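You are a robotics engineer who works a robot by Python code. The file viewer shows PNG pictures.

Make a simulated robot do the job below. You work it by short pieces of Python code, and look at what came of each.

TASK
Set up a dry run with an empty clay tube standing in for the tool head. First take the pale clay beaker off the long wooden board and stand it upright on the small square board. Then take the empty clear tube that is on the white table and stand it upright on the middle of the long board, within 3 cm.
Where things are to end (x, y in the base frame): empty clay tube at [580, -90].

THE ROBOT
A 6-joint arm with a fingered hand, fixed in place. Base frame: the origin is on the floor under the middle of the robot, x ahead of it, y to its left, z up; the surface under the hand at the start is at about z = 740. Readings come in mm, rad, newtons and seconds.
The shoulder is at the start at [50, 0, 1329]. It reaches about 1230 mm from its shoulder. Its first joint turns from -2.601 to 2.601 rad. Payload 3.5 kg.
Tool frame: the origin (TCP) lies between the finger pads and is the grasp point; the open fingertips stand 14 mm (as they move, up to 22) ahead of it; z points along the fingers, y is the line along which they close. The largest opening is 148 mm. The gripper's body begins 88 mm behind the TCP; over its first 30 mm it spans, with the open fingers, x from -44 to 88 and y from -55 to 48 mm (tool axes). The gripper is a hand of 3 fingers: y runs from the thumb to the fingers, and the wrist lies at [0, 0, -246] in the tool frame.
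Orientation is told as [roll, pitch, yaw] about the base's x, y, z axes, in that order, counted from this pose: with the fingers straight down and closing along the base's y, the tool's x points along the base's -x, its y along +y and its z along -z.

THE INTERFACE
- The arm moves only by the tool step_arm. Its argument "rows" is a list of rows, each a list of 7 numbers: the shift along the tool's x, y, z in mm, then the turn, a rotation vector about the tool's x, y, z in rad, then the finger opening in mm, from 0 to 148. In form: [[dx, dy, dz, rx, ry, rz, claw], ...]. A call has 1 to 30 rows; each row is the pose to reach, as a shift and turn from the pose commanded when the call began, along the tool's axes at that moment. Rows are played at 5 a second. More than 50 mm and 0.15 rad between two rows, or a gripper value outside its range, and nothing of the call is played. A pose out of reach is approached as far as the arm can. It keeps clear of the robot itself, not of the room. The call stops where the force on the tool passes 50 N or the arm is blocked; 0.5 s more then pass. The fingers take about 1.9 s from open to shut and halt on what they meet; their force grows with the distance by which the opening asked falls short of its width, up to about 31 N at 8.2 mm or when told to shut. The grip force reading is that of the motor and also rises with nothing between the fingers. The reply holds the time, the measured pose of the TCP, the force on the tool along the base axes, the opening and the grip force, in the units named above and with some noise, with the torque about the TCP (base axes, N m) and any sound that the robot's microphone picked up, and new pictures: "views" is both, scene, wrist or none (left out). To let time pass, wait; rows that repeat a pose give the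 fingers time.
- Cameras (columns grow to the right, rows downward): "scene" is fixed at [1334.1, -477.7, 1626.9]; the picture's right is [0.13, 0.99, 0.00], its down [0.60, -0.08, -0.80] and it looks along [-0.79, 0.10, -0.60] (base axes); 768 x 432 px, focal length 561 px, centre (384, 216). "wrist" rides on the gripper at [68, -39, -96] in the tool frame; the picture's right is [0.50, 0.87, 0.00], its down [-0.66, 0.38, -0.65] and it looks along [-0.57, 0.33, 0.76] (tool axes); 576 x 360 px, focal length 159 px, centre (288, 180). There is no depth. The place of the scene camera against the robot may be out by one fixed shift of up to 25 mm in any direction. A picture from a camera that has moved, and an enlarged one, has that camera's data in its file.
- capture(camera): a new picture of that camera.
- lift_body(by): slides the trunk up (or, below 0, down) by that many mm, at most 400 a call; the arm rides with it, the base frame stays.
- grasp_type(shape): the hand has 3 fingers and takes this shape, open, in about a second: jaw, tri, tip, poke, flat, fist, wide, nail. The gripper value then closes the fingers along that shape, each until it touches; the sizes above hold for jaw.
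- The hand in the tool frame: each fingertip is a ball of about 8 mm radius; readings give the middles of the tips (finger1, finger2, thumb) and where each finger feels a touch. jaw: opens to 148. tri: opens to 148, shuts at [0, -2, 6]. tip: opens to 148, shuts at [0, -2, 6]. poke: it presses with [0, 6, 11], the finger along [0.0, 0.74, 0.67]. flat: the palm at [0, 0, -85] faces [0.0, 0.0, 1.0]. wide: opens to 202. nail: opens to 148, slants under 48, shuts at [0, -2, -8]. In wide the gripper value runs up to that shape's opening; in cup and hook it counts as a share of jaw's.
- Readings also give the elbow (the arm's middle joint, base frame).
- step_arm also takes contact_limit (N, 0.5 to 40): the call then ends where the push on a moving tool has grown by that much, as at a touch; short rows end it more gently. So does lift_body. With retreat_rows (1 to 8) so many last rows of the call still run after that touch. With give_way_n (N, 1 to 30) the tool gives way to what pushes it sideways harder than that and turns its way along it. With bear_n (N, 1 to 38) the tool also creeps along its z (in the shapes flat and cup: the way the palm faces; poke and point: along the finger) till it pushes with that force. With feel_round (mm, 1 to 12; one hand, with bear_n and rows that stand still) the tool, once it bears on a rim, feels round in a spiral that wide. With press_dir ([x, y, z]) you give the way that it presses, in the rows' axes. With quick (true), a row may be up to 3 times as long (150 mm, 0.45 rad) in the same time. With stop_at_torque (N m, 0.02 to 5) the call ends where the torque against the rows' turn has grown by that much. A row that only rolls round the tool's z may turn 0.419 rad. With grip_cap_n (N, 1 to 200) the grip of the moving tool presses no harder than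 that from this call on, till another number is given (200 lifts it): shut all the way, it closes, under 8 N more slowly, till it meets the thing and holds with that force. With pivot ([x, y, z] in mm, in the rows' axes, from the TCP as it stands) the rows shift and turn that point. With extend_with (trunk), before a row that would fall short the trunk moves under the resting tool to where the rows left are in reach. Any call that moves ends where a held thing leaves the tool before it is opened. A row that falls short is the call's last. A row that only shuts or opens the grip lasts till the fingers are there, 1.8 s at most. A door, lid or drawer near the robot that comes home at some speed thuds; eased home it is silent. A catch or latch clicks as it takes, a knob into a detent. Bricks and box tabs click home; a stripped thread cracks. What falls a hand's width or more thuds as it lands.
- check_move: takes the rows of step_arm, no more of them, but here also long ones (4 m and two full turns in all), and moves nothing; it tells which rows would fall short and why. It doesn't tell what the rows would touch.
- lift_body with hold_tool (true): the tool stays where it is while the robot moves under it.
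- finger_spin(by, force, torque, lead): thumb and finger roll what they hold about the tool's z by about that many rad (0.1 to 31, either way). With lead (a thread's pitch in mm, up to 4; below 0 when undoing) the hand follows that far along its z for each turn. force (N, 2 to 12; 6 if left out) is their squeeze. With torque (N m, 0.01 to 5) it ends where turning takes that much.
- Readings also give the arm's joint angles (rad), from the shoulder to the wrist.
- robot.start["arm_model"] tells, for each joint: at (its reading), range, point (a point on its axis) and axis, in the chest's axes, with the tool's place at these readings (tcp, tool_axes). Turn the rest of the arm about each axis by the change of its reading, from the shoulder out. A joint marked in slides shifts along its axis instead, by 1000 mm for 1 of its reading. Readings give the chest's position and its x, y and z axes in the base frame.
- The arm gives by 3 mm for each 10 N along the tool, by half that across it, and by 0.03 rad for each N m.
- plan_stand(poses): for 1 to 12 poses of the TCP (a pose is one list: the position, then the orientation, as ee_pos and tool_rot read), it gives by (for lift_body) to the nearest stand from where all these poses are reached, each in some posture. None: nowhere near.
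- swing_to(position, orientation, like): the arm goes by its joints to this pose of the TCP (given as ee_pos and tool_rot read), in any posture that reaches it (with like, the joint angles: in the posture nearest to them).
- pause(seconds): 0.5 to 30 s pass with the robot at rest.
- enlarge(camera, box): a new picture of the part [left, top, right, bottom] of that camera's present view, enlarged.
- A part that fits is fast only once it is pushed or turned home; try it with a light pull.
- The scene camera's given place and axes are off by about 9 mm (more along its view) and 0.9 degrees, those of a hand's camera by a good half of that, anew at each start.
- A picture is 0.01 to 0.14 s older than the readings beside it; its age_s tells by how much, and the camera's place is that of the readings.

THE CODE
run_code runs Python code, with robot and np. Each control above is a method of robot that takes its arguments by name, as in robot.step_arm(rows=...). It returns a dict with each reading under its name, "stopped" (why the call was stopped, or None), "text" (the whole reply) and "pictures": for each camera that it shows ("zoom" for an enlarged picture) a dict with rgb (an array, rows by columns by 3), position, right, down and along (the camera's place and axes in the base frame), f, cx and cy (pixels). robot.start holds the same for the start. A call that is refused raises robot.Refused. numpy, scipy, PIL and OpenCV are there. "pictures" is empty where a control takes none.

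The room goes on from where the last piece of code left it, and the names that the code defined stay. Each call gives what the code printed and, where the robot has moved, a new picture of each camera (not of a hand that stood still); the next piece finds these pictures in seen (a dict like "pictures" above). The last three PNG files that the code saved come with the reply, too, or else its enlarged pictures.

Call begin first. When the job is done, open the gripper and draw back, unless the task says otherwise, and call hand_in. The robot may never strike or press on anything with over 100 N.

Request:
begin()

```text
The code runs in /workdir/runs/start0.
time_s: 0.0
ee_pos: [642.1, -356.7, 1083.4]
tool_rot: [-0.001, -0.002, -0.002]
ft_force: [0.0, -1.0, -0.2]
ft_torque: [-0.01, -0.02, 0.04]
grip_width: 147.7
gripper_force: 0.0
shape: jaw
fingertips: [[71.4, 41.3, 5.5], [-70.2, 40.8, 6.0], [0.0, -83.0, 6.2]]
joint angles: [0.543, 0.0, 0.127, 0.124, 0.0, -1.569, -2.114]
elbow: [557.4, -304.2, 1328.9]
trunk travel left (down, up): [-844.0, 126.0]
chest position: [0.3, 0.3, 1329.0]
chest axes: [[1.0, 0.0002, 0.0], [-0.0002, 1.0, 0.0], [0.0, 0.0, 1.0]]
at 0 s; pictures: scene, wrist
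```

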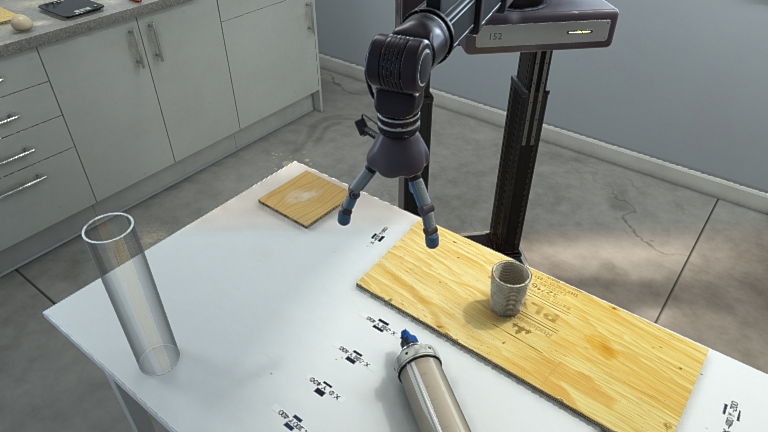

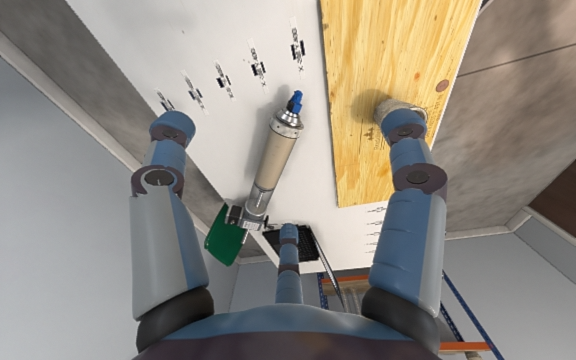

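```python
import json
s=robot.start
for k,v in s.items():
    if k not in('pictures',): print(k, v)
for c,p in s['pictures'].items():
    print(c,{k:v for k,v in p.items() if k!='rgb'})
from PIL import Image
for i,b in enumerate([[450,230,594,338],[40,195,250,390],[240,150,380,245]]):
    r=robot.enlarge(camera='scene',box=b)
    p=r['pictures']['zoom']; print({k:v for k,v in p.items() if k!='rgb'}, p['rgb'].shape)
```

```text
stopped None
text time_s: 0.0
ee_pos: [642.1, -356.7, 1083.4]
tool_rot: [-0.001, -0.002, -0.002]
ft_force: [0.0, -1.0, -0.2]
ft_torque: [-0.01, -0.02, 0.04]
grip_width: 147.7
gripper_force: 0.0
shape: jaw
fingertips: [[71.4, 41.3, 5.5], [-70.2, 40.8, 6.0], [0.0, -83.0, 6.2]]
joint angles: [0.543, 0.0, 0.127, 0.124, 0.0, -1.569, -2.114]
elbow: [557.4, -304.2, 1328.9]
trunk travel left (down, up): [-844.0, 126.0]
chest position: [0.3, 0.3, 1329.0]
chest axes: [[1.0, 0.0002, 0.0], [-0.0002, 1.0, 0.0], [0.0, 0.0, 1.0]]
time_s 0.0
ee_pos [642.1, -356.7, 1083.4]
tool_rot [-0.001, -0.002, -0.002]
ft_force [0.0, -1.0, -0.2]
ft_torque [-0.01, -0.02, 0.04]
grip_width 147.7
gripper_force 0.0
shape jaw
fingertips [[71.4, 41.3, 5.5], [-70.2, 40.8, 6.0], [0.0, -83.0, 6.2]]
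joint angles [0.543, 0.0, 0.127, 0.124, 0.0, -1.569, -2.114]
elbow [557.4, -304.2, 1328.9]
trunk travel left (down, up) [-844.0, 126.0]
chest position [0.3, 0.3, 1329.0]
chest axes [[1.0, 0.0002, 0.0], [-0.0002, 1.0, 0.0], [0.0, 0.0, 1.0]]
arm_model {'at': [0.54315, 0.0, 0.12793, 0.12409, 0.00035, -1.56957, -2.11447], 'range': [[-2.56563, 2.56563], [0.0, 0.0], [0.0, 0.27925], [0.0, 0.27925], [-2.86234, 2.86234], [-2.00713, 2.00713], [-3.00197, 3.00197]], 'point': [[50.0, 0.0, -109.9], [50.0, 0.0, 0.1], [433.6, -231.6, 0.1], [556.8, -306.0, 0.1], [556.8, -306.0, 0.1], [642.5, -357.7, 0.1], [642.5, -357.7, -64.9]], 'axis': [[0.0, 0.0, -1.0], [0.0, 0.0, 0.0], [0.8561, -0.5169, 0.0], [0.8561, -0.5169, 0.0], [0.8561, -0.5169, 0.0], [-0.5169, -0.8561, -0.0003], [0.0013, -0.0004, -1.0]], 'slides': [False, False, True, True, False, False, False], 'tcp': [642.8, -357.8, -245.6], 'tool_axes': [[-1.0, -0.0004, -0.0013], [-0.0005, 1.0, -0.0004], [0.0013, -0.0004, -1.0]]}
scene {'position': array([1334.1, -477.7, 1626.9]), 'right': array([0.1313, 0.9913, 0.    ]), 'down': array([ 0.5991, -0.0794, -0.7967]), 'along': array([-0.7898,  0.1046, -0.6043]), 'f': 561.3, 'cx': 384.0, 'cy': 216.0, 'age_s': 0.074}
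wrist {'position': array([ 574.4, -394.6, 1180.1]), 'right': array([-4.997e-01,  8.662e-01, -3.000e-04]), 'down': array([0.6553, 0.3782, 0.6539]), 'along': array([ 0.5665,  0.3265, -0.7566]), 'f': 159.0, 'cx': 288.0, 'cy': 180.0, 'age_s': 0.021}
{'position': array([1334.1, -477.7, 1626.9]), 'right': array([0.1313, 0.9913, 0.    ]), 'down': array([ 0.5991, -0.0794, -0.7967]), 'along': array([-0.7898,  0.1046, -0.6043]), 'f': 2245.2, 'cx': -168.0, 'cy': -56.0, 'age_s': 0.074} (432, 768, 3)
{'position': array([1334.1, -477.7, 1626.9]), 'right': array([0.1313, 0.9913, 0.    ]), 'down': array([ 0.5991, -0.0794, -0.7967]), 'along': array([-0.7898,  0.1046, -0.6043]), 'f': 1243.5, 'cx': 850.7, 'cy': 46.5, 'age_s': 0.074} (432, 768, 3)
{'position': array([1334.1, -477.7, 1626.9]), 'right': array([0.1313, 0.9913, 0.    ]), 'down': array([ 0.5991, -0.0794, -0.7967]), 'along': array([-0.7898,  0.1046, -0.6043]), 'f': 2552.5, 'cx': 720.5, 'cy': 300.1, 'age_s': 0.074} (432, 768, 3)
at 0 s; pictures: 002_zoom.png, 003_zoom.png, 004_zoom.png
```

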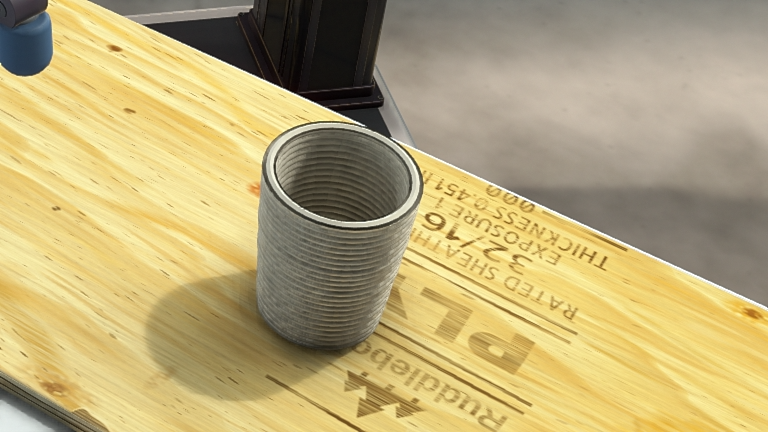

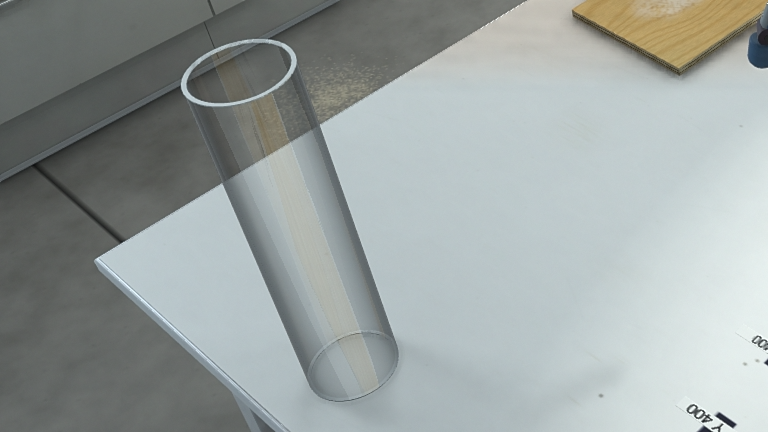

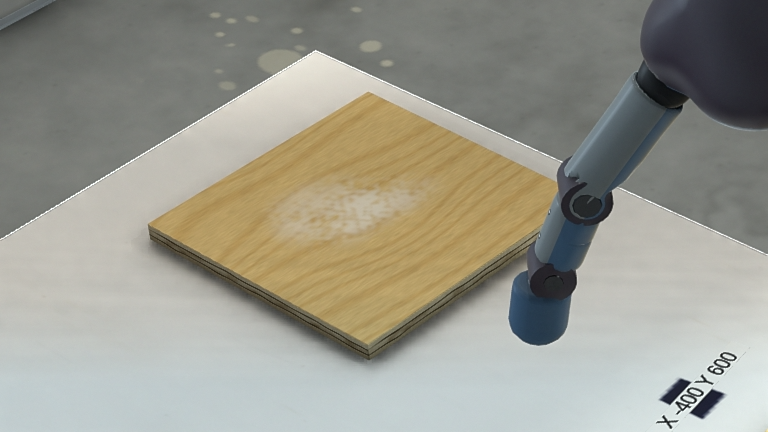

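```python
from scipy.spatial.transform import Rotation as Rot
def ray(p,u,v):
    d=np.array(p['along'])+np.array(p['right'])*(u-p['cx'])/p['f']+np.array(p['down'])*(v-p['cy'])/p['f']
    return np.array(p['position']),d/np.linalg.norm(d)
def onz(p,u,v,z):
    o,d=ray(p,u,v); return o+d*(z-o[2])/d[2]
def proj(p,X):
    d=np.array(X)-p['position']; zz=d@p['along']
    return np.array([p['cx']+p['f']*(d@p['right'])/zz,p['cy']+p['f']*(d@p['down'])/zz])
S=s['pictures']['scene']; W=s['pictures']['wrist']
def zc(f,cx,cy):
    q=dict(S); q.update(f=f,cx=cx,cy=cy); return q
Z1=zc(2245.2,-168,-56);Z2=zc(1243.5,850.7,46.5);Z3=zc(2552.5,720.5,300.1)
np.set_printoptions(precision=1,suppress=True)
print('sq',[onz(Z3,*p,752) for p in [(369,93),(149,225),(369,346)]])
print('long',[onz(S,*p,752) for p in [(357,283),(421,219),(709,349)]])
print('long W',[onz(W,*p,752) for p in [(338,207),(320,0),(482,0)]])
print('beaker base',[onz(Z1,*p,752) for p in [(258,300),(320,351),(378,318),(318,305)]])
for z in (820,830,840,850,860):
    print('beaker top',z,[onz(Z1,*p,z) for p in [(262,168),(423,181),(343,175),(326,122),(358,229)]])
print('tube base',[onz(Z2,*p,740) for p in [(307,377),(398,355),(352,366),(362,331),(342,402)]])
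for z in (940,960,980,1000,1020):
    print('tube top',z,[onz(Z2,*p,z) for p in [(181,86),(297,58),(239,72)]])
print('table',[onz(S,*p,740) for p in [(43,313),(296,161),(768,372)]])
R0=np.diag([-1,1,-1.])
def Rof(rpy): return Rot.from_euler('xyz',rpy).as_matrix()@R0
for t in s['fingertips']:
    X=np.array(s['ee_pos'])+Rof(s['tool_rot'])@np.array(t); print(X,proj(S,X),proj(W,X))
Image.fromarray(W['rgb']).resize((1152,720),Image.LANCZOS).save('w.png')
```

```text
sq [array([ -54.4, -519. ,  752. ]), array([  73.7, -650.9,  752. ]), array([ 206.8, -524.8,  752. ])]
long [array([ 427.7, -418.4,  752. ]), array([ 215.7, -234. ,  752. ]), array([703.3, 250.1, 752. ])]
long W [array([919.6,  45.1, 752. ]), array([ 495.5, -373.8,  752. ]), array([ 349.9, -121.5,  752. ])]
beaker base [array([ 531.9, -142.3,  752. ]), array([ 571.5, -120.5,  752. ]), array([552.9, -83.1, 752. ]), array([ 539.7, -111.7,  752. ])]
beaker top 820 [array([ 502.3, -139.6,  820. ]), array([523. , -59.1, 820. ]), array([513.1, -99. , 820. ]), array([471.6, -95.2, 820. ]), array([ 552.9, -103.9,  820. ])]
beaker top 830 [array([ 512.6, -143.8,  830. ]), array([533. , -64.3, 830. ]), array([ 523.3, -103.7,  830. ]), array([482.3, -99.9, 830. ]), array([ 562.5, -108.6,  830. ])]
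beaker top 840 [array([ 522.9, -148. ,  840. ]), array([543.1, -69.4, 840. ]), array([ 533.4, -108.4,  840. ]), array([ 493. , -104.7,  840. ]), array([ 572.2, -113.2,  840. ])]
beaker top 850 [array([ 533.2, -152.1,  850. ]), array([553.1, -74.6, 850. ]), array([ 543.6, -113.1,  850. ]), array([ 503.7, -109.4,  850. ]), array([ 581.9, -117.8,  850. ])]
beaker top 860 [array([ 543.5, -156.3,  860. ]), array([563.2, -79.8, 860. ]), array([ 553.8, -117.8,  860. ]), array([ 514.4, -114.1,  860. ]), array([ 591.6, -122.5,  860. ])]
tube base [array([ 586.4, -858. ,  740. ]), array([ 572.2, -782.9,  740. ]), array([ 579.3, -821.2,  740. ]), array([ 539.9, -819.5,  740. ]), array([ 617.6, -822.7,  740. ])]
tube top 940 [array([ 416. , -948.8,  940. ]), array([ 387.7, -856.8,  940. ]), array([ 402.1, -903.4,  940. ])]
tube top 960 [array([ 442.8, -935.1,  960. ]), array([ 415.3, -845.7,  960. ]), array([ 429.2, -891. ,  960. ])]
tube top 980 [array([ 469.5, -921.4,  980. ]), array([ 442.8, -834.7,  980. ]), array([ 456.4, -878.6,  980. ])]
tube top 1000 [array([ 496.2, -907.6, 1000. ]), array([ 470.4, -823.6, 1000. ]), array([ 483.5, -866.2, 1000. ])]
tube top 1020 [array([ 523. , -893.9, 1020. ]), array([ 497.9, -812.6, 1020. ]), array([ 510.6, -853.9, 1020. ])]
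table [array([  418.4, -1088.9,   740. ]), array([-130.6, -550.2,  740. ]), array([761.1, 339.4, 740. ])]
[ 570.8 -315.3 1077.7] [419.9 196.7] [398.7 118.3]
[ 712.4 -316.  1077.5] [436.5 251. ] [287.2 226.5]
[ 641.9 -439.7 1077.3] [350.2 228.8] [173.8 117.2]
at 0 s; pictures: w.png
```

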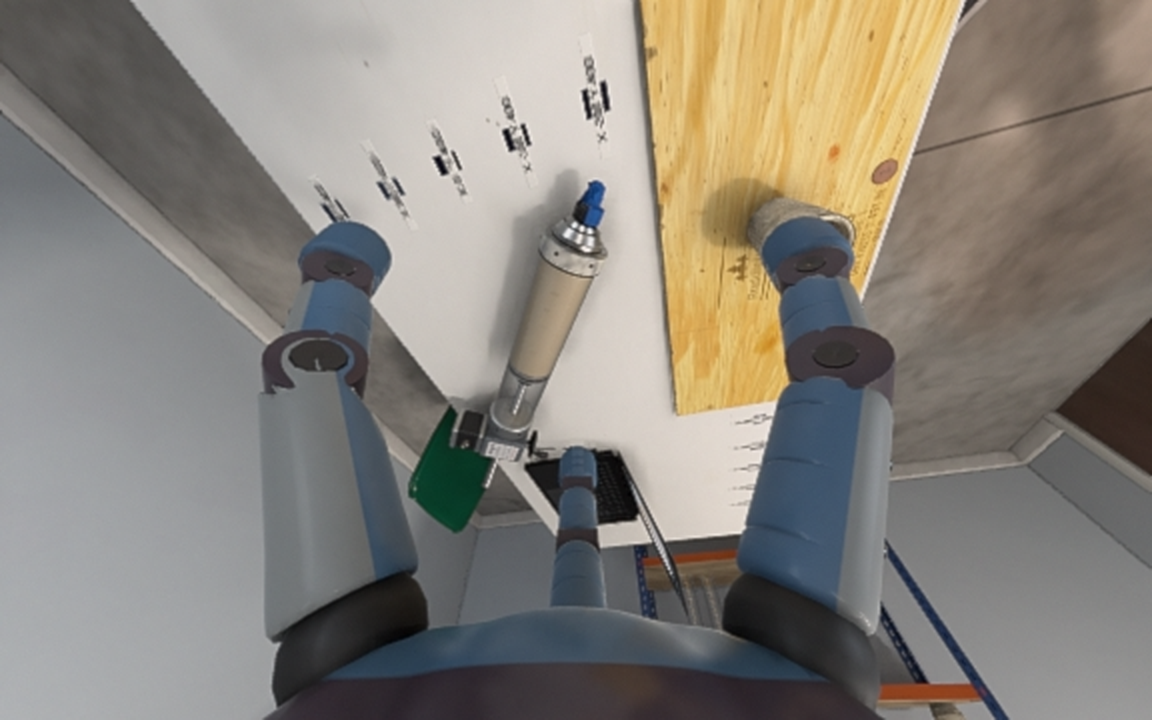

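```python
state={'r':s}
def cur():
    r=state['r']; return np.array(r['ee_pos'],float),Rof(r['tool_rot'])
def mkrows(P,R,claw,step=30,rstep=0.1,hold=0,p0=None,Rc=None):
    if p0 is None: p0,Rc=cur()
    d=Rc.T@(np.array(P,float)-p0); rv=Rot.from_matrix(Rc.T@R).as_rotvec()
    n=int(max(1,np.ceil(np.linalg.norm(d)/step),np.ceil(np.linalg.norm(rv)/rstep)))
    rows=[[*(d*(i/n)),*(rv*(i/n)),claw] for i in range(1,n+1)]
    rows+= [rows[-1]]*hold
    return [[float(x) for x in r] for r in rows]
def show(r):
    print({k:r[k] for k in ('stopped','time_s','ee_pos','tool_rot','ft_force','ft_torque','grip_width','gripper_force','joint angles','trunk travel left (down, up)') if k in r})
def go(P,yaw,claw,step=30,rstep=0.1,hold=0,**kw):
    r=robot.step_arm(rows=mkrows(P,Rof([0,0,yaw]),claw,step,rstep,hold),**kw); state['r']=r; show(r); return r
def lift(by,**kw):
    r=robot.lift_body(by=float(by),**kw); state['r']=r; show(r); return r
r=robot.enlarge(camera='scene',box=[320,180,448,252]); Zf=r['pictures']['zoom']
for t in s['fingertips']:
    X=np.array(s['ee_pos'])+Rof(s['tool_rot'])@np.array(t); print(X,proj(Zf,X))
print(robot.check_move(rows=mkrows([545,-112,1083],R0,148))['text'])
print(robot.check_move(rows=mkrows([642,-357,900],R0,148))['text'])
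print(robot.plan_stand(poses=[[580,-821,1030,0,0,0]])['text'])
print(robot.plan_stand(poses=[[76,-522,830,0,0,0]])['text'])
```

```text
[ 570.8 -315.3 1077.7] [599.2 100.4]
[ 712.4 -316.  1077.5] [699.2 426.1]
[ 641.9 -439.7 1077.3] [181. 293.]
every row is in reach
fingertips at the last pose, as now bent (base frame): [[474.0, -72.0, 1077.0], [616.0, -72.0, 1077.0], [545.0, -195.0, 1077.0]]
would fall short: row 1, 2, 3, 4, 5, 6, 7 (row 1: the arm can't take that pose from this posture; short by 26.0 mm and 0.0 rad; no clear posture reaches the last pose from here; with extend_with the robot looks for a place from which the rows are in reach)
fingertips at the last pose, as now bent (base frame): [[571.0, -317.0, 894.0], [713.0, -317.0, 894.0], [643.0, -440.0, 894.0]]
by: None
by: None
at 0 s; pictures: scene, wrist, 005_zoom.png
```

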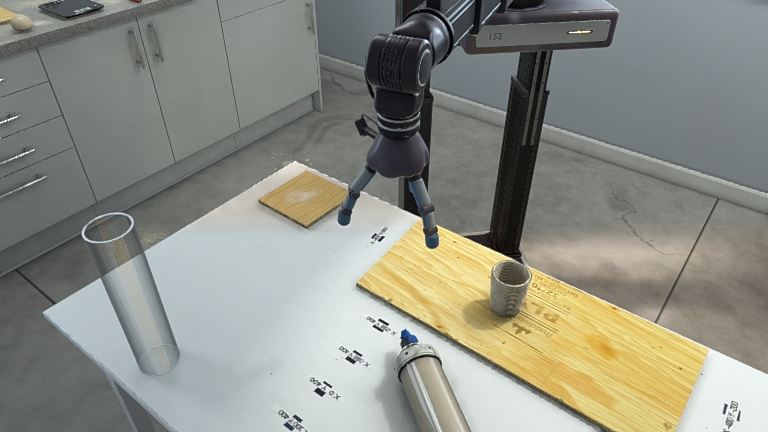

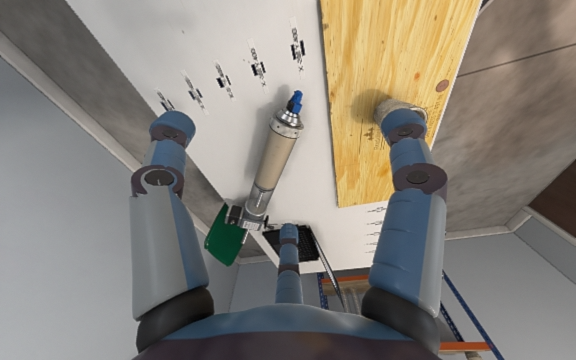

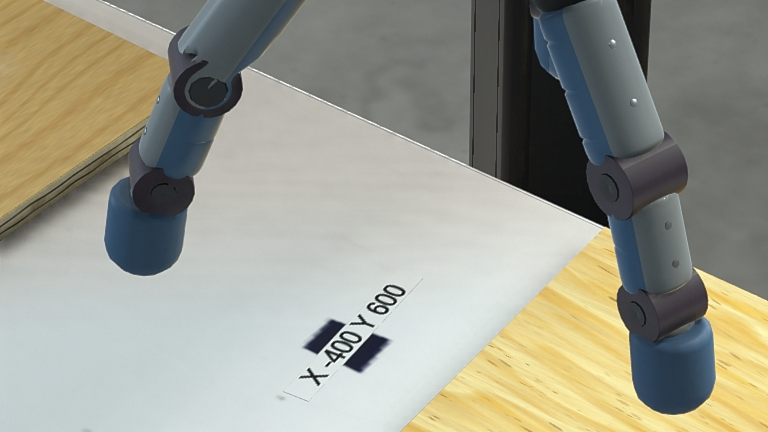

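```python
cal=[]  # (3D point, camera dict, pixel)
def tips(r=None):
    r=r or state['r']
    return [np.array(r['ee_pos'])+Rof(r['tool_rot'])@np.array(t) for t in r['fingertips']]
T=tips(s); cal+= [(T[2],Zf,(144,238)),(T[1],Zf,(674,375))]
for P,y in [([580,-821,1083],0),([580,-821,1083],-1),([76,-522,1083],-1),([545,-112,1083],-1)]:
    print(P,y,robot.check_move(rows=mkrows(P,Rof([0,0,y]),148,step=50,rstep=.15))['text'])
r=go([545,-112,1083],-0.5,148,views='both')
print(r['text'])
W1=r['pictures']['wrist']; S1=r['pictures']['scene']
z=robot.enlarge(camera='wrist',box=[192,30,384,150]); ZW1=z['pictures']['zoom']
```

```text
[580, -821, 1083] 0 every row is in reach
fingertips at the last pose, as now bent (base frame): [[511.0, -781.0, 1077.0], [653.0, -781.0, 1077.0], [582.0, -904.0, 1077.0]]
[580, -821, 1083] -1 every row is in reach
fingertips at the last pose, as now bent (base frame): [[578.0, -740.0, 1077.0], [655.0, -860.0, 1077.0], [513.0, -867.0, 1077.0]]
[76, -522, 1083] -1 every row is in reach
fingertips at the last pose, as now bent (base frame): [[73.0, -443.0, 1078.0], [150.0, -562.0, 1077.0], [8.0, -569.0, 1078.0]]
[545, -112, 1083] -1 every row is in reach
fingertips at the last pose, as now bent (base frame): [[541.0, -31.0, 1077.0], [618.0, -151.0, 1077.0], [476.0, -158.0, 1077.0]]
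{'stopped': None, 'time_s': 2.5, 'ee_pos': [544.0, -113.1, 1084.0], 'tool_rot': [-0.001, 0.0, -0.501], 'ft_force': [-0.3, -0.7, -0.2], 'ft_torque': [0.0, -0.03, -0.03], 'grip_width': 147.7, 'gripper_force': 0.0, 'joint angles': [0.223, 0.0, 0.035, 0.031, -0.003, -1.573, -1.295], 'trunk travel left (down, up)': [-844.0, 126.0]}
time_s: 2.5
ee_pos: [544.0, -113.1, 1084.0]
tool_rot: [-0.001, 0.0, -0.501]
ft_force: [-0.3, -0.7, -0.2]
ft_torque: [0.0, -0.03, -0.03]
grip_width: 147.7
gripper_force: 0.0
shape: jaw
fingertips: [[71.4, 41.3, 5.5], [-70.2, 40.8, 6.0], [0.0, -83.0, 6.2]]
joint angles: [0.223, 0.0, 0.035, 0.031, -0.003, -1.573, -1.295]
elbow: [448.4, -90.4, 1329.2]
joints allow a turn about the tool's z of: [4.189, -1.571]
trunk travel left (down, up): [-844.0, 126.0]
chest position: [0.5, 0.1, 1329.0]
chest axes: [[1.0, 0.0, -0.0001], [0.0, 1.0, 0.0001], [0.0001, -0.0001, 1.0]]
at 2 s; pictures: scene, wrist, 016_zoom.png
```

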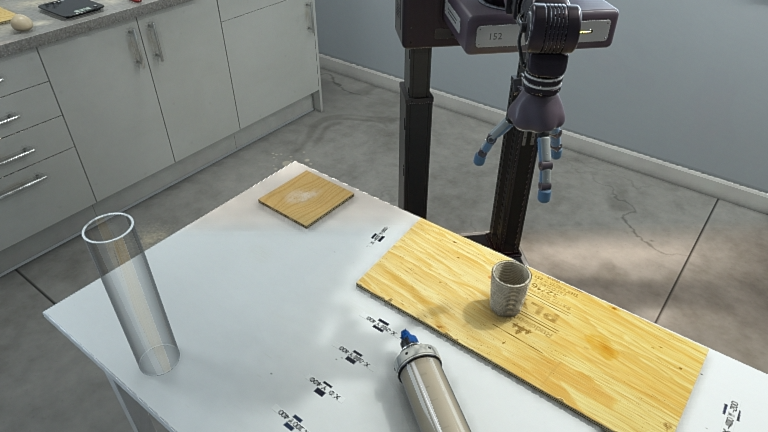

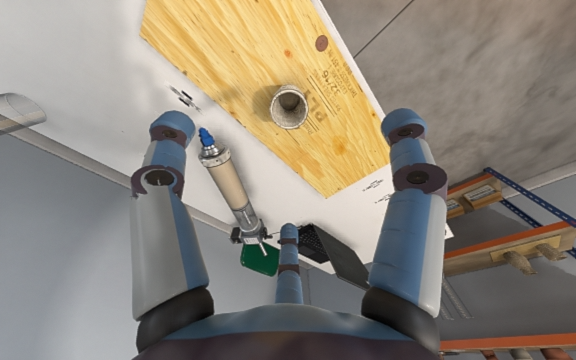

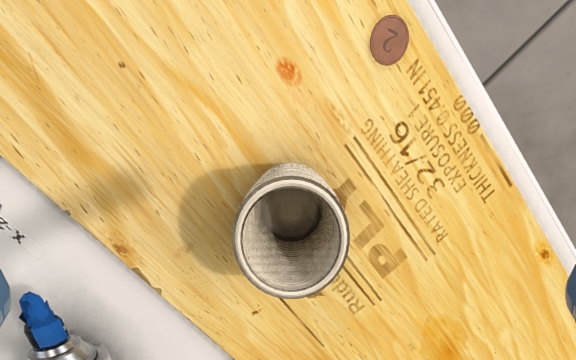

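```python
def tri(obs):
    A=np.zeros((3,3));b=np.zeros(3)
    for p,(u,v) in obs:
        o,d=ray(p,u,v); M=np.eye(3)-np.outer(d,d); A+=M; b+=M@o
    X=np.linalg.solve(A,b)
    return X,[proj(p,X)-np.array(uv) for p,uv in obs]
print('coin',tri([(W,(442,85.5)),(ZW1,(390,40))]))
print('corner',tri([(W,(338.5,207)),(W1,(326,199))]))
print('rim',tri([(Z1,(343,175)),(ZW1,(292,238))]))
for z in (830,840,850,860): print(z,[onz(ZW1,*p,z) for p in [(233,238),(351,238),(292,179),(292,299)]])
z=robot.enlarge(camera='scene',box=[450,135,578,207]); Zf2=z['pictures']['zoom']
T2=tips()
for X in T2: print(X,proj(Zf2,X))
z=robot.enlarge(camera='scene',box=[240,160,368,232]); Zsq=z['pictures']['zoom']
```

```text
coin (array([463.8, -49. , 760.3]), [array([-0.6,  1. ]), array([-0.7, -3.8])])
corner (array([913.8,  39.1, 763. ]), [array([-0. ,  0.8]), array([-0.2, -0.9])])
rim (array([ 559.8, -115.5,  864.9]), [array([9.6, 0.4]), array([-6.9, -3. ])])
830 [array([ 573. , -151.9,  830. ]), array([571. , -69.5, 830. ]), array([ 535.4, -111.7,  830. ]), array([ 616.2, -109.4,  830. ])]
840 [array([ 569.9, -150.9,  840. ]), array([568. , -70.8, 840. ]), array([ 533.5, -111.8,  840. ]), array([ 611.9, -109.6,  840. ])]
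850 [array([ 566.9, -149.8,  850. ]), array([565. , -72.1, 850. ]), array([ 531.5, -111.9,  850. ]), array([ 607.6, -109.7,  850. ])]
860 [array([ 563.8, -148.8,  860. ]), array([562. , -73.4, 860. ]), array([ 529.5, -112. ,  860. ]), array([ 603.3, -109.9,  860. ])]
[ 501.2  -42.6 1078.5] [651.9 171.6]
[ 625.2 -111.  1078. ] [583.2 426.3]
[ 504.1 -185.9 1077.9] [200.6 211.4]
at 2 s; pictures: 018_zoom.png, 019_zoom.png
```

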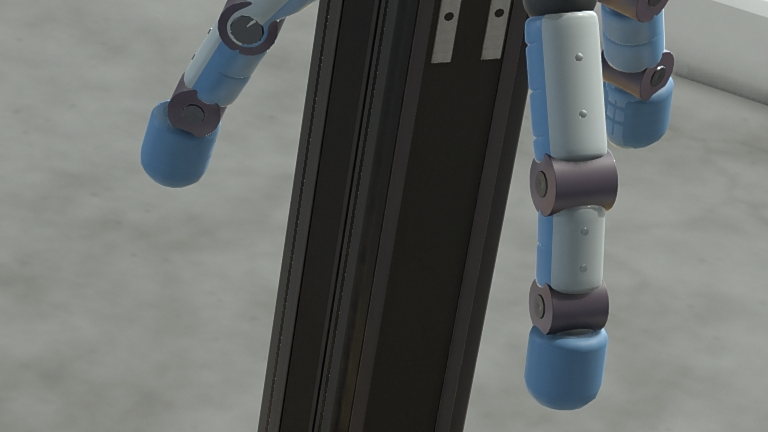

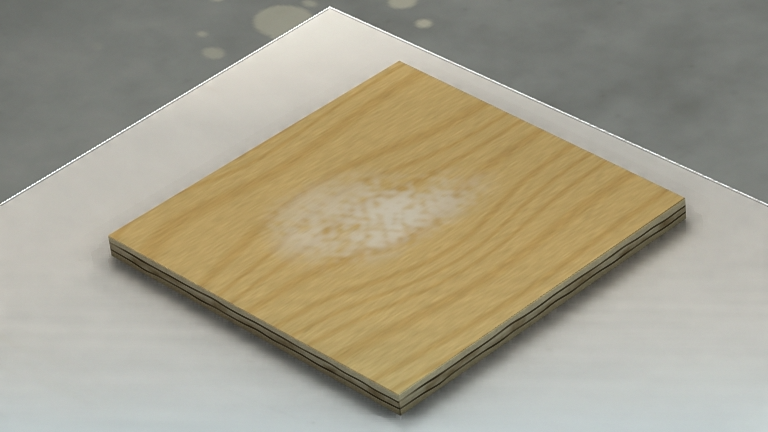

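```python
from scipy.optimize import least_squares
cal+=[(T2[2],Zf2,(176,152)),(T2[1],Zf2,(565,371)),(T2[0],Zf2,(638,114))]
def corr(p,x):
    q=dict(p); Rr=Rot.from_rotvec(x[3:6]).as_matrix()
    q['position']=p['position']+x[:3]
    for k in('right','down','along'): q[k]=Rr@p[k]
    return q
def fitcal():
    def res(x):
        e=[]
        for X,p,uv in cal:
            q=corr(p,x); dist=np.linalg.norm(X-q['position'])
            e+=list((proj(q,X)-uv)*dist/p['f']/1.5)
        return np.r_[e,x[:3]/15,x[3:]/0.012]
    o=least_squares(res,np.zeros(6),x_scale=[10,10,10,.01,.01,.01]); print(o.x[:3],o.x[3:]*1000,o.fun); return o.x
cx=fitcal()
C=lambda p:corr(p,cx)
print('rim',tri([(C(Z1),(343,175)),(ZW1,(292,238))]))
print('sq',[onz(C(Zsq),*p,752) for p in [(400,61),(109,237),(400,397),(686,198)]])
print('long',[onz(C(S),*p,752) for p in [(357,283),(421,219),(709,349)]])
r=go([567,-111,1084],-0.5,148)
r=lift(-134)
z=robot.enlarge(camera='wrist',box=[192,70,384,190]); ZW2=z['pictures']['zoom']
```

```text
[ -7.2   5.7 -13.1] [  0.4 -10.1  -4.1] [ 0.2  0.2 -0.5 -0.4  0.6  0.4  0.2 -0.2 -0.4 -0.  -0.5  0.4 -0.9  0.
 -0.8 -0.3]
rim (array([ 565.8, -112.1,  849. ]), [array([2.5, 0.1]), array([-1.7, -0.7])])
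sq [array([ -12.4, -506.3,  752. ]), array([ 111.1, -635.3,  752. ]), array([ 239.4, -513.2,  752. ]), array([ 115.3, -384.3,  752. ])]
long [array([ 452.1, -410.3,  752. ]), array([ 248.7, -230.3,  752. ]), array([721.3, 242.8, 752. ])]
{'stopped': None, 'time_s': 3.1, 'ee_pos': [568.4, -110.7, 1083.3], 'tool_rot': [0.001, 0.001, -0.499], 'ft_force': [0.2, -0.4, -0.5], 'ft_torque': [0.02, -0.02, 0.05], 'grip_width': 147.7, 'gripper_force': 0.0, 'joint angles': [0.209, 0.0, 0.047, 0.044, -0.002, -1.574, -1.281], 'trunk travel left (down, up)': [-844.0, 126.0]}
{'stopped': None, 'time_s': 5.2, 'ee_pos': [567.8, -109.9, 949.4], 'tool_rot': [0.001, 0.001, -0.499], 'ft_force': [-0.7, 0.0, 0.6], 'ft_torque': [0.01, 0.0, -0.04], 'grip_width': 147.7, 'gripper_force': 0.1, 'joint angles': [0.209, 0.0, 0.047, 0.042, -0.002, -1.573, -1.281], 'trunk travel left (down, up)': [-710.0, 260.0]}
at 5 s; pictures: scene, wrist, 022_zoom.png
```

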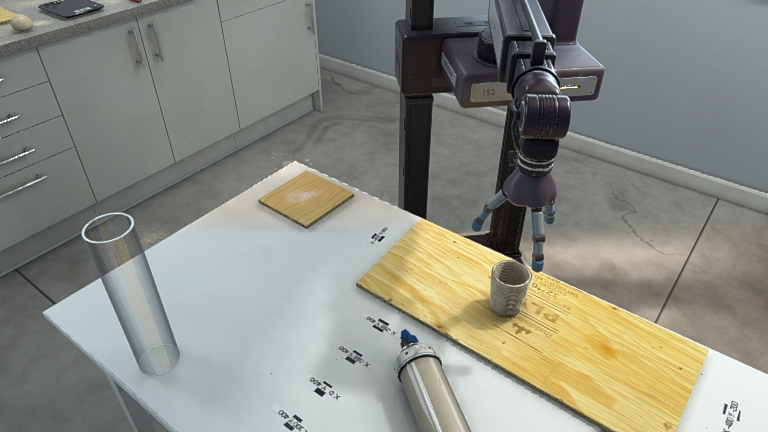

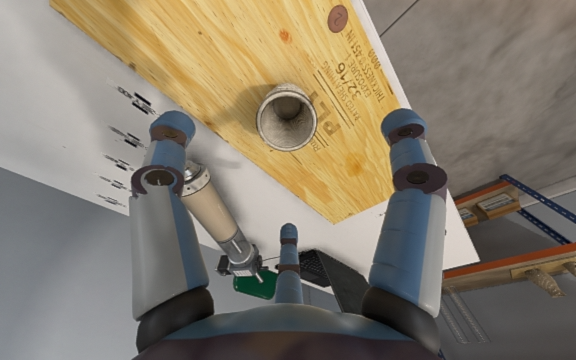

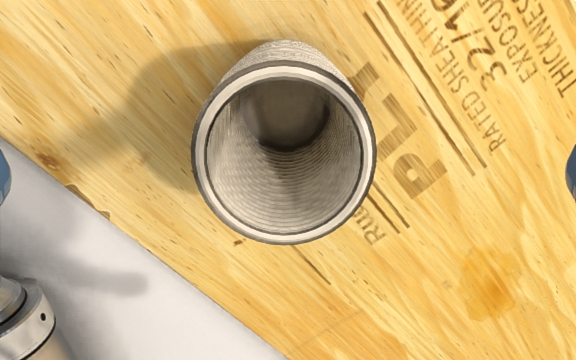

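```python
def fitcircle(obs,x0):
    def res(x):
        e=[]
        for p,pts in obs:
            for uv in pts:
                X=onz(p,*uv,x[2]); e.append(np.hypot(X[0]-x[0],X[1]-x[1])-x[3])
        return np.array(e)
    o=least_squares(res,x0); return o.x,o.fun
ob=[(ZW2,[(191,155),(377,150),(284,60),(284,245)]),(ZW1,[(233,238),(351,238),(292,179),(292,299)]),(C(Z1),[(262,168),(423,181),(326,122),(358,229)])]
print(fitcircle(ob,[566,-111,850,38]))
print(fitcircle(ob[:2],[566,-111,850,38]))
print('base',[onz(C(Z1),*p,752) for p in [(258,300),(320,351),(378,318),(290,345),(355,345)]])
print('coin',tri([(W,(442,85.5)),(ZW1,(390,40)),(C(S),(0,0))][:2]))
print('knot',tri([(C(Z1),(254,188)),(ZW1,(289,70))]))
```

```text
(array([ 567.6, -112.6,  851.4,   38.3]), array([-0.3, -0. ,  0.5, -1. , -1.2,  2.2, -1.9,  1.2,  2.6, -1.4, -0.2,
       -0.7]))
(array([ 571.7, -111.6,  841. ,   39.9]), array([ 1.2, -0.6,  1. , -0.5, -0.7,  1. , -1.5,  0. ]))
base [array([ 553.8, -141.1,  752. ]), array([ 592.1, -119.9,  752. ]), array([574.3, -83.3, 752. ]), array([ 586.2, -133.8,  752. ]), array([ 590.6, -100.9,  752. ])]
coin (array([463.8, -49. , 760.3]), [array([-0.6,  1. ]), array([-0.7, -3.8])])
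knot (array([ 481.4, -118.9,  759.6]), [array([7.5, 1.1]), array([-5.4, -3. ])])
at 5 s; pictures: none, as the robot has not moved
```

```python
r=go([568,-112,949.4],-0.5,75,hold=5)
print(r['fingertips'])
z=robot.enlarge(camera='scene',box=[440,160,660,330])
r=go([568,-112,949.4],-0.5,115,hold=4)
print(r['fingertips'])
z=robot.enlarge(camera='scene',box=[440,160,660,330])
```

```text
{'stopped': None, 'time_s': 7.0, 'ee_pos': [567.9, -112.7, 949.6], 'tool_rot': [0.001, 0.001, -0.499], 'ft_force': [0.4, 0.7, 0.7], 'ft_torque': [0.01, 0.02, 0.0], 'grip_width': 67.6, 'gripper_force': 0.0, 'joint angles': [0.213, 0.0, 0.047, 0.044, -0.002, -1.573, -1.285], 'trunk travel left (down, up)': [-710.0, 260.0]}
[[31.4, 18.7, 5.7], [-32.8, 18.5, 4.8], [0.2, -44.3, 5.5]]
{'stopped': None, 'time_s': 8.4, 'ee_pos': [567.9, -112.7, 949.6], 'tool_rot': [0.001, 0.001, -0.499], 'ft_force': [0.6, 0.5, -0.4], 'ft_torque': [0.0, 0.03, 0.0], 'grip_width': 114.5, 'gripper_force': 0.0, 'joint angles': [0.213, 0.0, 0.047, 0.044, -0.002, -1.573, -1.285], 'trunk travel left (down, up)': [-710.0, 260.0]}
[[56.0, 31.6, 5.8], [-56.4, 32.0, 6.4], [-1.1, -65.4, 6.2]]
at 8 s; pictures: scene, wrist, 025_zoom.png, 027_zoom.png
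```

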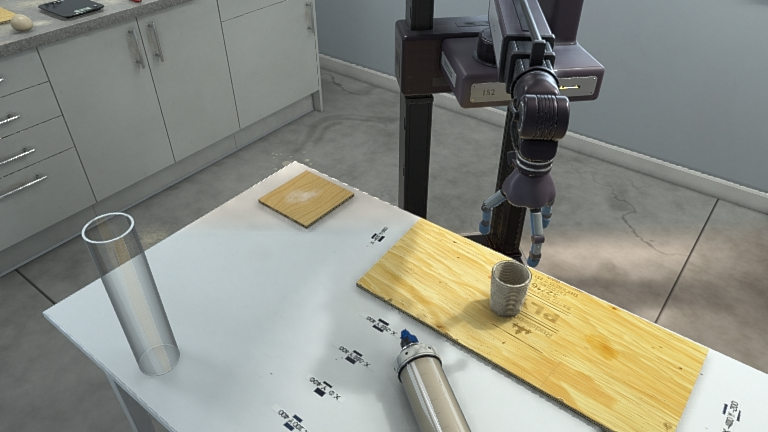

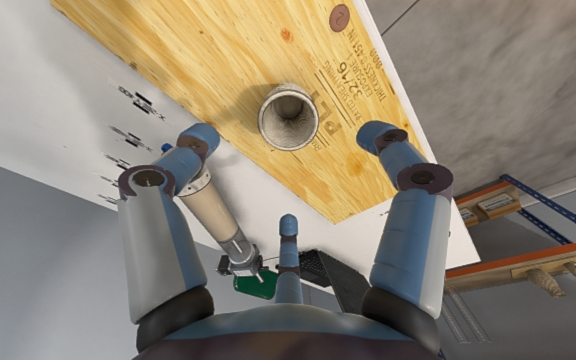

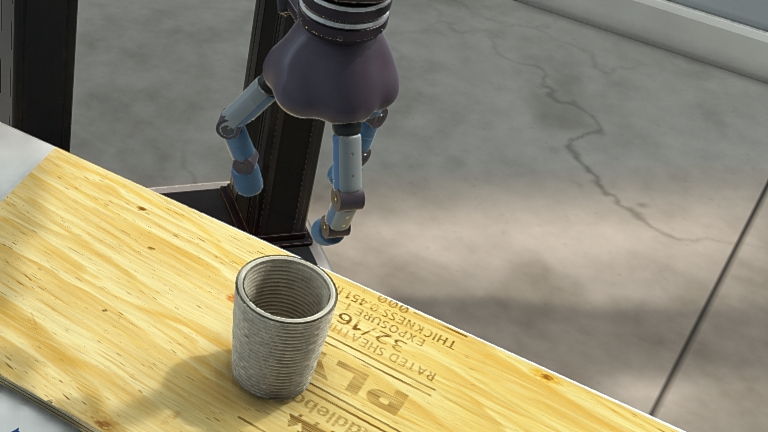

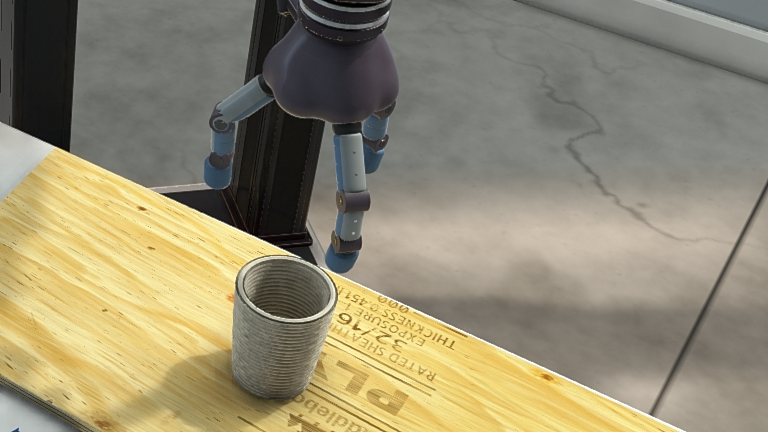

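```python
r=lift(-70)
r=lift(-58,contact_limit=5)
print(r['text'])
z=robot.enlarge(camera='scene',box=[440,220,620,330])
```

```text
{'stopped': None, 'time_s': 9.8, 'ee_pos': [567.1, -112.0, 879.5], 'tool_rot': [0.001, 0.001, -0.499], 'ft_force': [-1.0, -0.1, 0.5], 'ft_torque': [0.03, 0.02, -0.03], 'grip_width': 114.6, 'gripper_force': 0.1, 'joint angles': [0.213, 0.0, 0.047, 0.044, -0.002, -1.573, -1.283], 'trunk travel left (down, up)': [-640.0, 330.0]}
{'stopped': None, 'time_s': 13.8, 'ee_pos': [567.6, -112.4, 822.2], 'tool_rot': [0.001, 0.001, -0.499], 'ft_force': [-1.4, -0.4, -0.1], 'ft_torque': [0.0, -0.03, 0.01], 'grip_width': 114.6, 'gripper_force': 0.0, 'joint angles': [0.211, 0.0, 0.047, 0.044, -0.002, -1.573, -1.283], 'trunk travel left (down, up)': [-582.0, 388.0]}
time_s: 13.8
ee_pos: [567.6, -112.4, 822.2]
tool_rot: [0.001, 0.001, -0.499]
ft_force: [-1.4, -0.4, -0.1]
ft_torque: [0.0, -0.03, 0.01]
grip_width: 114.6
gripper_force: 0.0
shape: jaw
fingertips: [[56.0, 31.6, 5.8], [-56.4, 32.0, 6.4], [-1.1, -65.4, 6.2]]
joint angles: [0.211, 0.0, 0.047, 0.044, -0.002, -1.573, -1.283]
elbow: [468.3, -91.2, 1067.7]
trunk travel left (down, up): [-582.0, 388.0]
chest position: [-0.6, -1.4, 1067.9]
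chest axes: [[1.0, 0.0, 0.0], [0.0, 1.0, 0.0], [0.0, 0.0, 1.0]]
at 14 s; pictures: scene, wrist, 031_zoom.png
```

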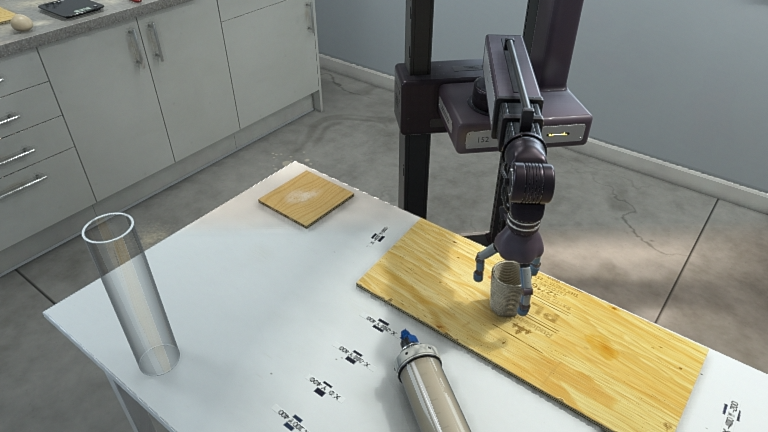

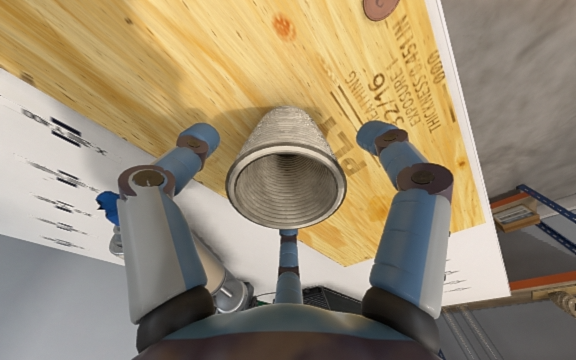

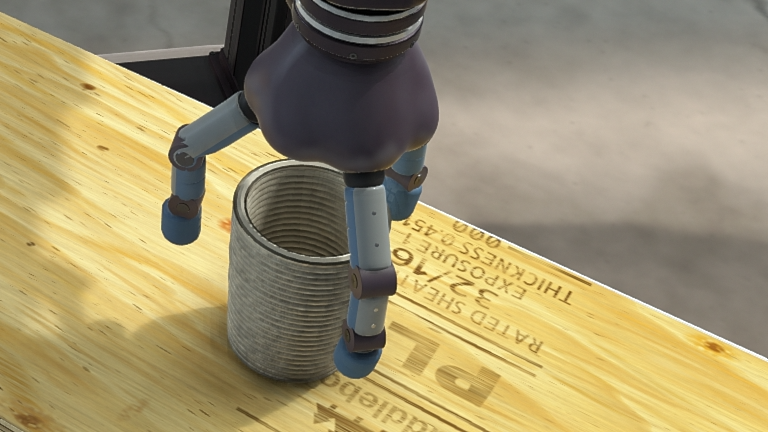

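```python
W3=seen['wrist']
ob3=[(W3,[(225.5,186),(348,184),(287,143),(287,229)])]
print(fitcircle(ob+ob3,[566,-111,850,38]))
print(fitcircle(ob[:2]+ob3,[566,-111,850,38]))
r=robot.pause(seconds=1.0); print(r['text'])
```

```text
(array([ 566.3, -112.3,  848.1,   38.3]), array([ 0.5, -0.2, -1.5,  2.2, -0.6,  2.1, -3.9,  3.9,  2.1, -0.6,  1.9,
       -2.6, -0. , -0.2,  1.7, -4.7]))
(array([ 571.3, -111.9,  840.9,   40.3]), array([ 0.5, -0.7,  0.2, -0.4, -1.3,  0.9, -2.2,  0. ,  1.6,  0.6,  1. ,
       -0.1]))
time_s: 14.8
ee_pos: [567.6, -112.4, 822.1]
tool_rot: [0.001, 0.001, -0.499]
ft_force: [-0.1, -0.4, 0.5]
mean force: [-0.07, 0.18, -0.34]
ft_torque: [0.01, -0.02, 0.01]
grip_width: 114.6
gripper_force: 0.0
shape: jaw
fingertips: [[56.0, 31.6, 5.8], [-56.4, 32.0, 6.4], [-1.1, -65.4, 6.2]]
joint angles: [0.211, 0.0, 0.047, 0.044, -0.002, -1.573, -1.283]
elbow: [470.5, -89.0, 1066.6]
trunk travel left (down, up): [-582.0, 388.0]
chest position: [-0.6, -1.4, 1067.9]
chest axes: [[1.0, 0.0, 0.0], [0.0, 1.0, 0.0], [0.0, 0.0, 1.0]]
at 15 s; pictures: scene, wrist
```

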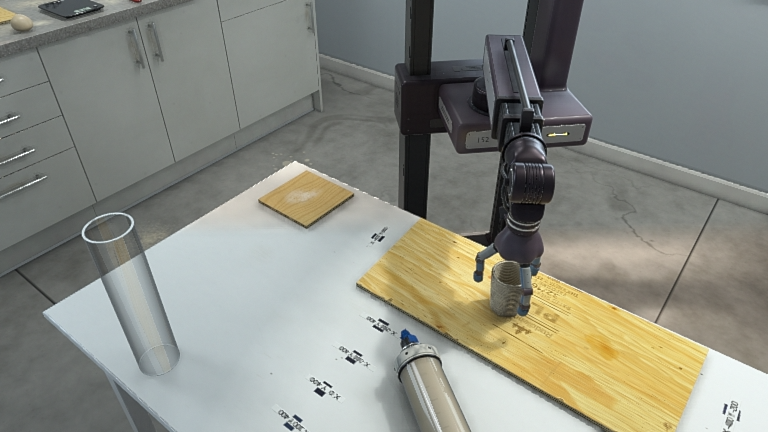

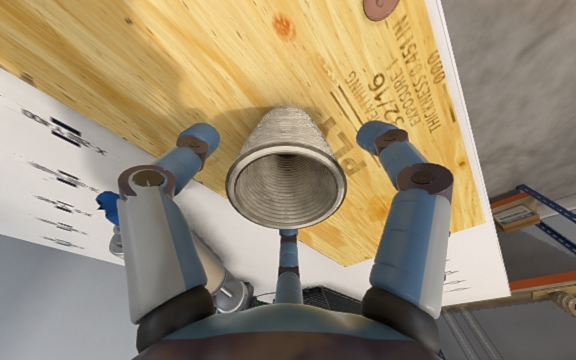

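```python
state['r']=r
r=go([570,-112,822.1],-0.5,115)
r=lift(-5,contact_limit=5)
r=robot.step_arm(rows=[[0,0,0,0,0,0,w] for w in (105,98,92,86,80,74,68,62,55,55,55,55,55)],grip_cap_n=7); state['r']=r
print(r['text'])
z=robot.enlarge(camera='scene',box=[440,220,620,330])
```

```text
{'stopped': None, 'time_s': 15.4, 'ee_pos': [569.1, -111.2, 821.3], 'tool_rot': [0.001, 0.001, -0.499], 'ft_force': [0.2, 1.1, -0.3], 'ft_torque': [-0.02, -0.02, -0.02], 'grip_width': 114.6, 'gripper_force': 0.0, 'joint angles': [0.211, 0.0, 0.047, 0.044, -0.002, -1.573, -1.283], 'trunk travel left (down, up)': [-582.0, 388.0]}
{'stopped': None, 'time_s': 16.3, 'ee_pos': [570.4, -111.4, 817.4], 'tool_rot': [0.001, 0.001, -0.499], 'ft_force': [-0.6, -0.3, 0.2], 'ft_torque': [-0.01, -0.02, 0.0], 'grip_width': 114.6, 'gripper_force': 0.1, 'joint angles': [0.211, 0.0, 0.049, 0.045, -0.002, -1.573, -1.283], 'trunk travel left (down, up)': [-577.0, 393.0]}
time_s: 20.3
ee_pos: [570.4, -111.4, 817.4]
tool_rot: [0.001, 0.0, -0.499]
ft_force: [-0.5, 0.4, -0.4]
mean force: [0.08, 0.02, -0.07]
ft_torque: [0.0, 0.01, 0.02]
grip_width: 64.9
gripper_force: 7.1
shape: jaw
fingertips: [[33.7, 21.5, 6.3], [-29.8, 17.1, 4.5], [-0.6, -43.1, 5.4]]
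touch: [[29.8, 18.3, 5.1], [-24.3, 13.3, 4.9], [0.0, -37.4, 5.6]]
joint angles: [0.211, 0.0, 0.049, 0.045, -0.002, -1.573, -1.281]
elbow: [473.0, -89.6, 1065.4]
joints allow a turn about the tool's z of: [4.189, -1.571]
trunk travel left (down, up): [-577.0, 393.0]
chest position: [-0.0, -0.0, 1062.1]
chest axes: [[1.0, 0.0, 0.0], [0.0, 1.0, 0.0], [0.0, 0.0, 1.0]]
at 20 s; pictures: scene, wrist, 038_zoom.png
```

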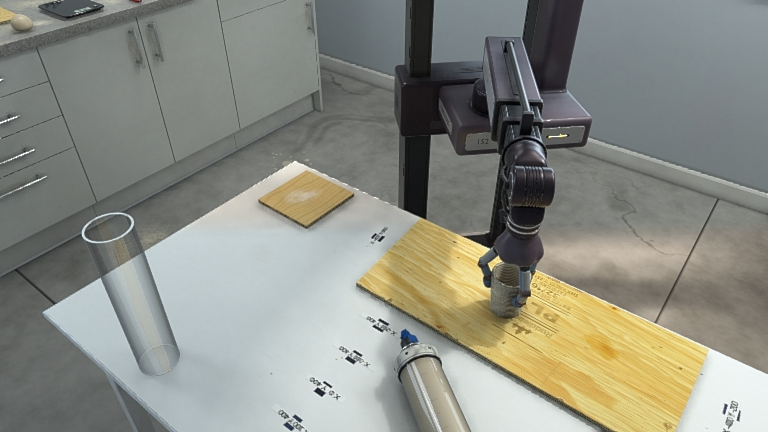

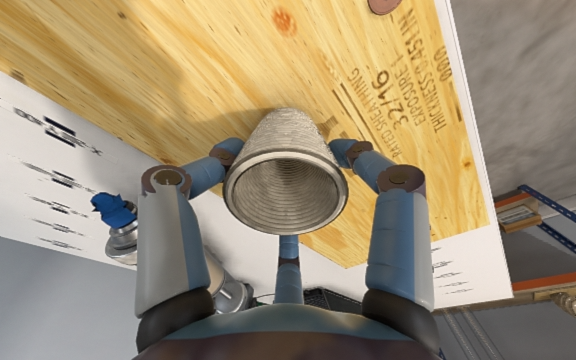

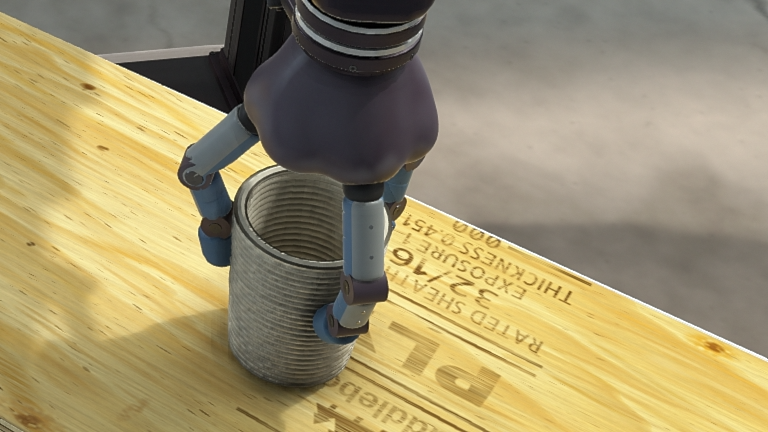

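```python
r=lift(15,contact_limit=15)
r=robot.pause(seconds=1.0); state['r']=r; print(r['text'])
z=robot.enlarge(camera='scene',box=[440,220,620,330])
```

```text
{'stopped': None, 'time_s': 22.2, 'ee_pos': [570.6, -111.1, 831.6], 'tool_rot': [0.001, 0.001, -0.499], 'ft_force': [0.2, 0.1, -1.5], 'ft_torque': [0.02, -0.01, -0.03], 'grip_width': 64.8, 'gripper_force': 7.7, 'joint angles': [0.211, 0.0, 0.049, 0.045, -0.002, -1.573, -1.283], 'trunk travel left (down, up)': [-592.0, 378.0]}
time_s: 23.2
ee_pos: [570.6, -111.1, 831.7]
tool_rot: [0.001, 0.001, -0.499]
ft_force: [-0.2, 0.0, -0.9]
mean force: [0.01, 0.05, -1.5]
ft_torque: [0.01, -0.01, -0.01]
grip_width: 64.7
gripper_force: 6.9
shape: jaw
fingertips: [[35.2, 19.3, 6.8], [-35.2, 18.2, 5.8], [0.3, -41.3, 6.8]]
touch: [[29.7, 16.3, 4.9], [-30.6, 14.9, 4.7], [0.2, -35.3, 5.9]]
joint angles: [0.211, 0.0, 0.049, 0.045, -0.002, -1.573, -1.283]
elbow: [473.8, -90.8, 1076.4]
trunk travel left (down, up): [-592.0, 378.0]
chest position: [-1.3, -0.7, 1077.2]
chest axes: [[1.0, 0.0, 0.0], [0.0, 1.0, 0.0], [0.0, 0.0, 1.0]]
at 23 s; pictures: scene, wrist, 042_zoom.png
```

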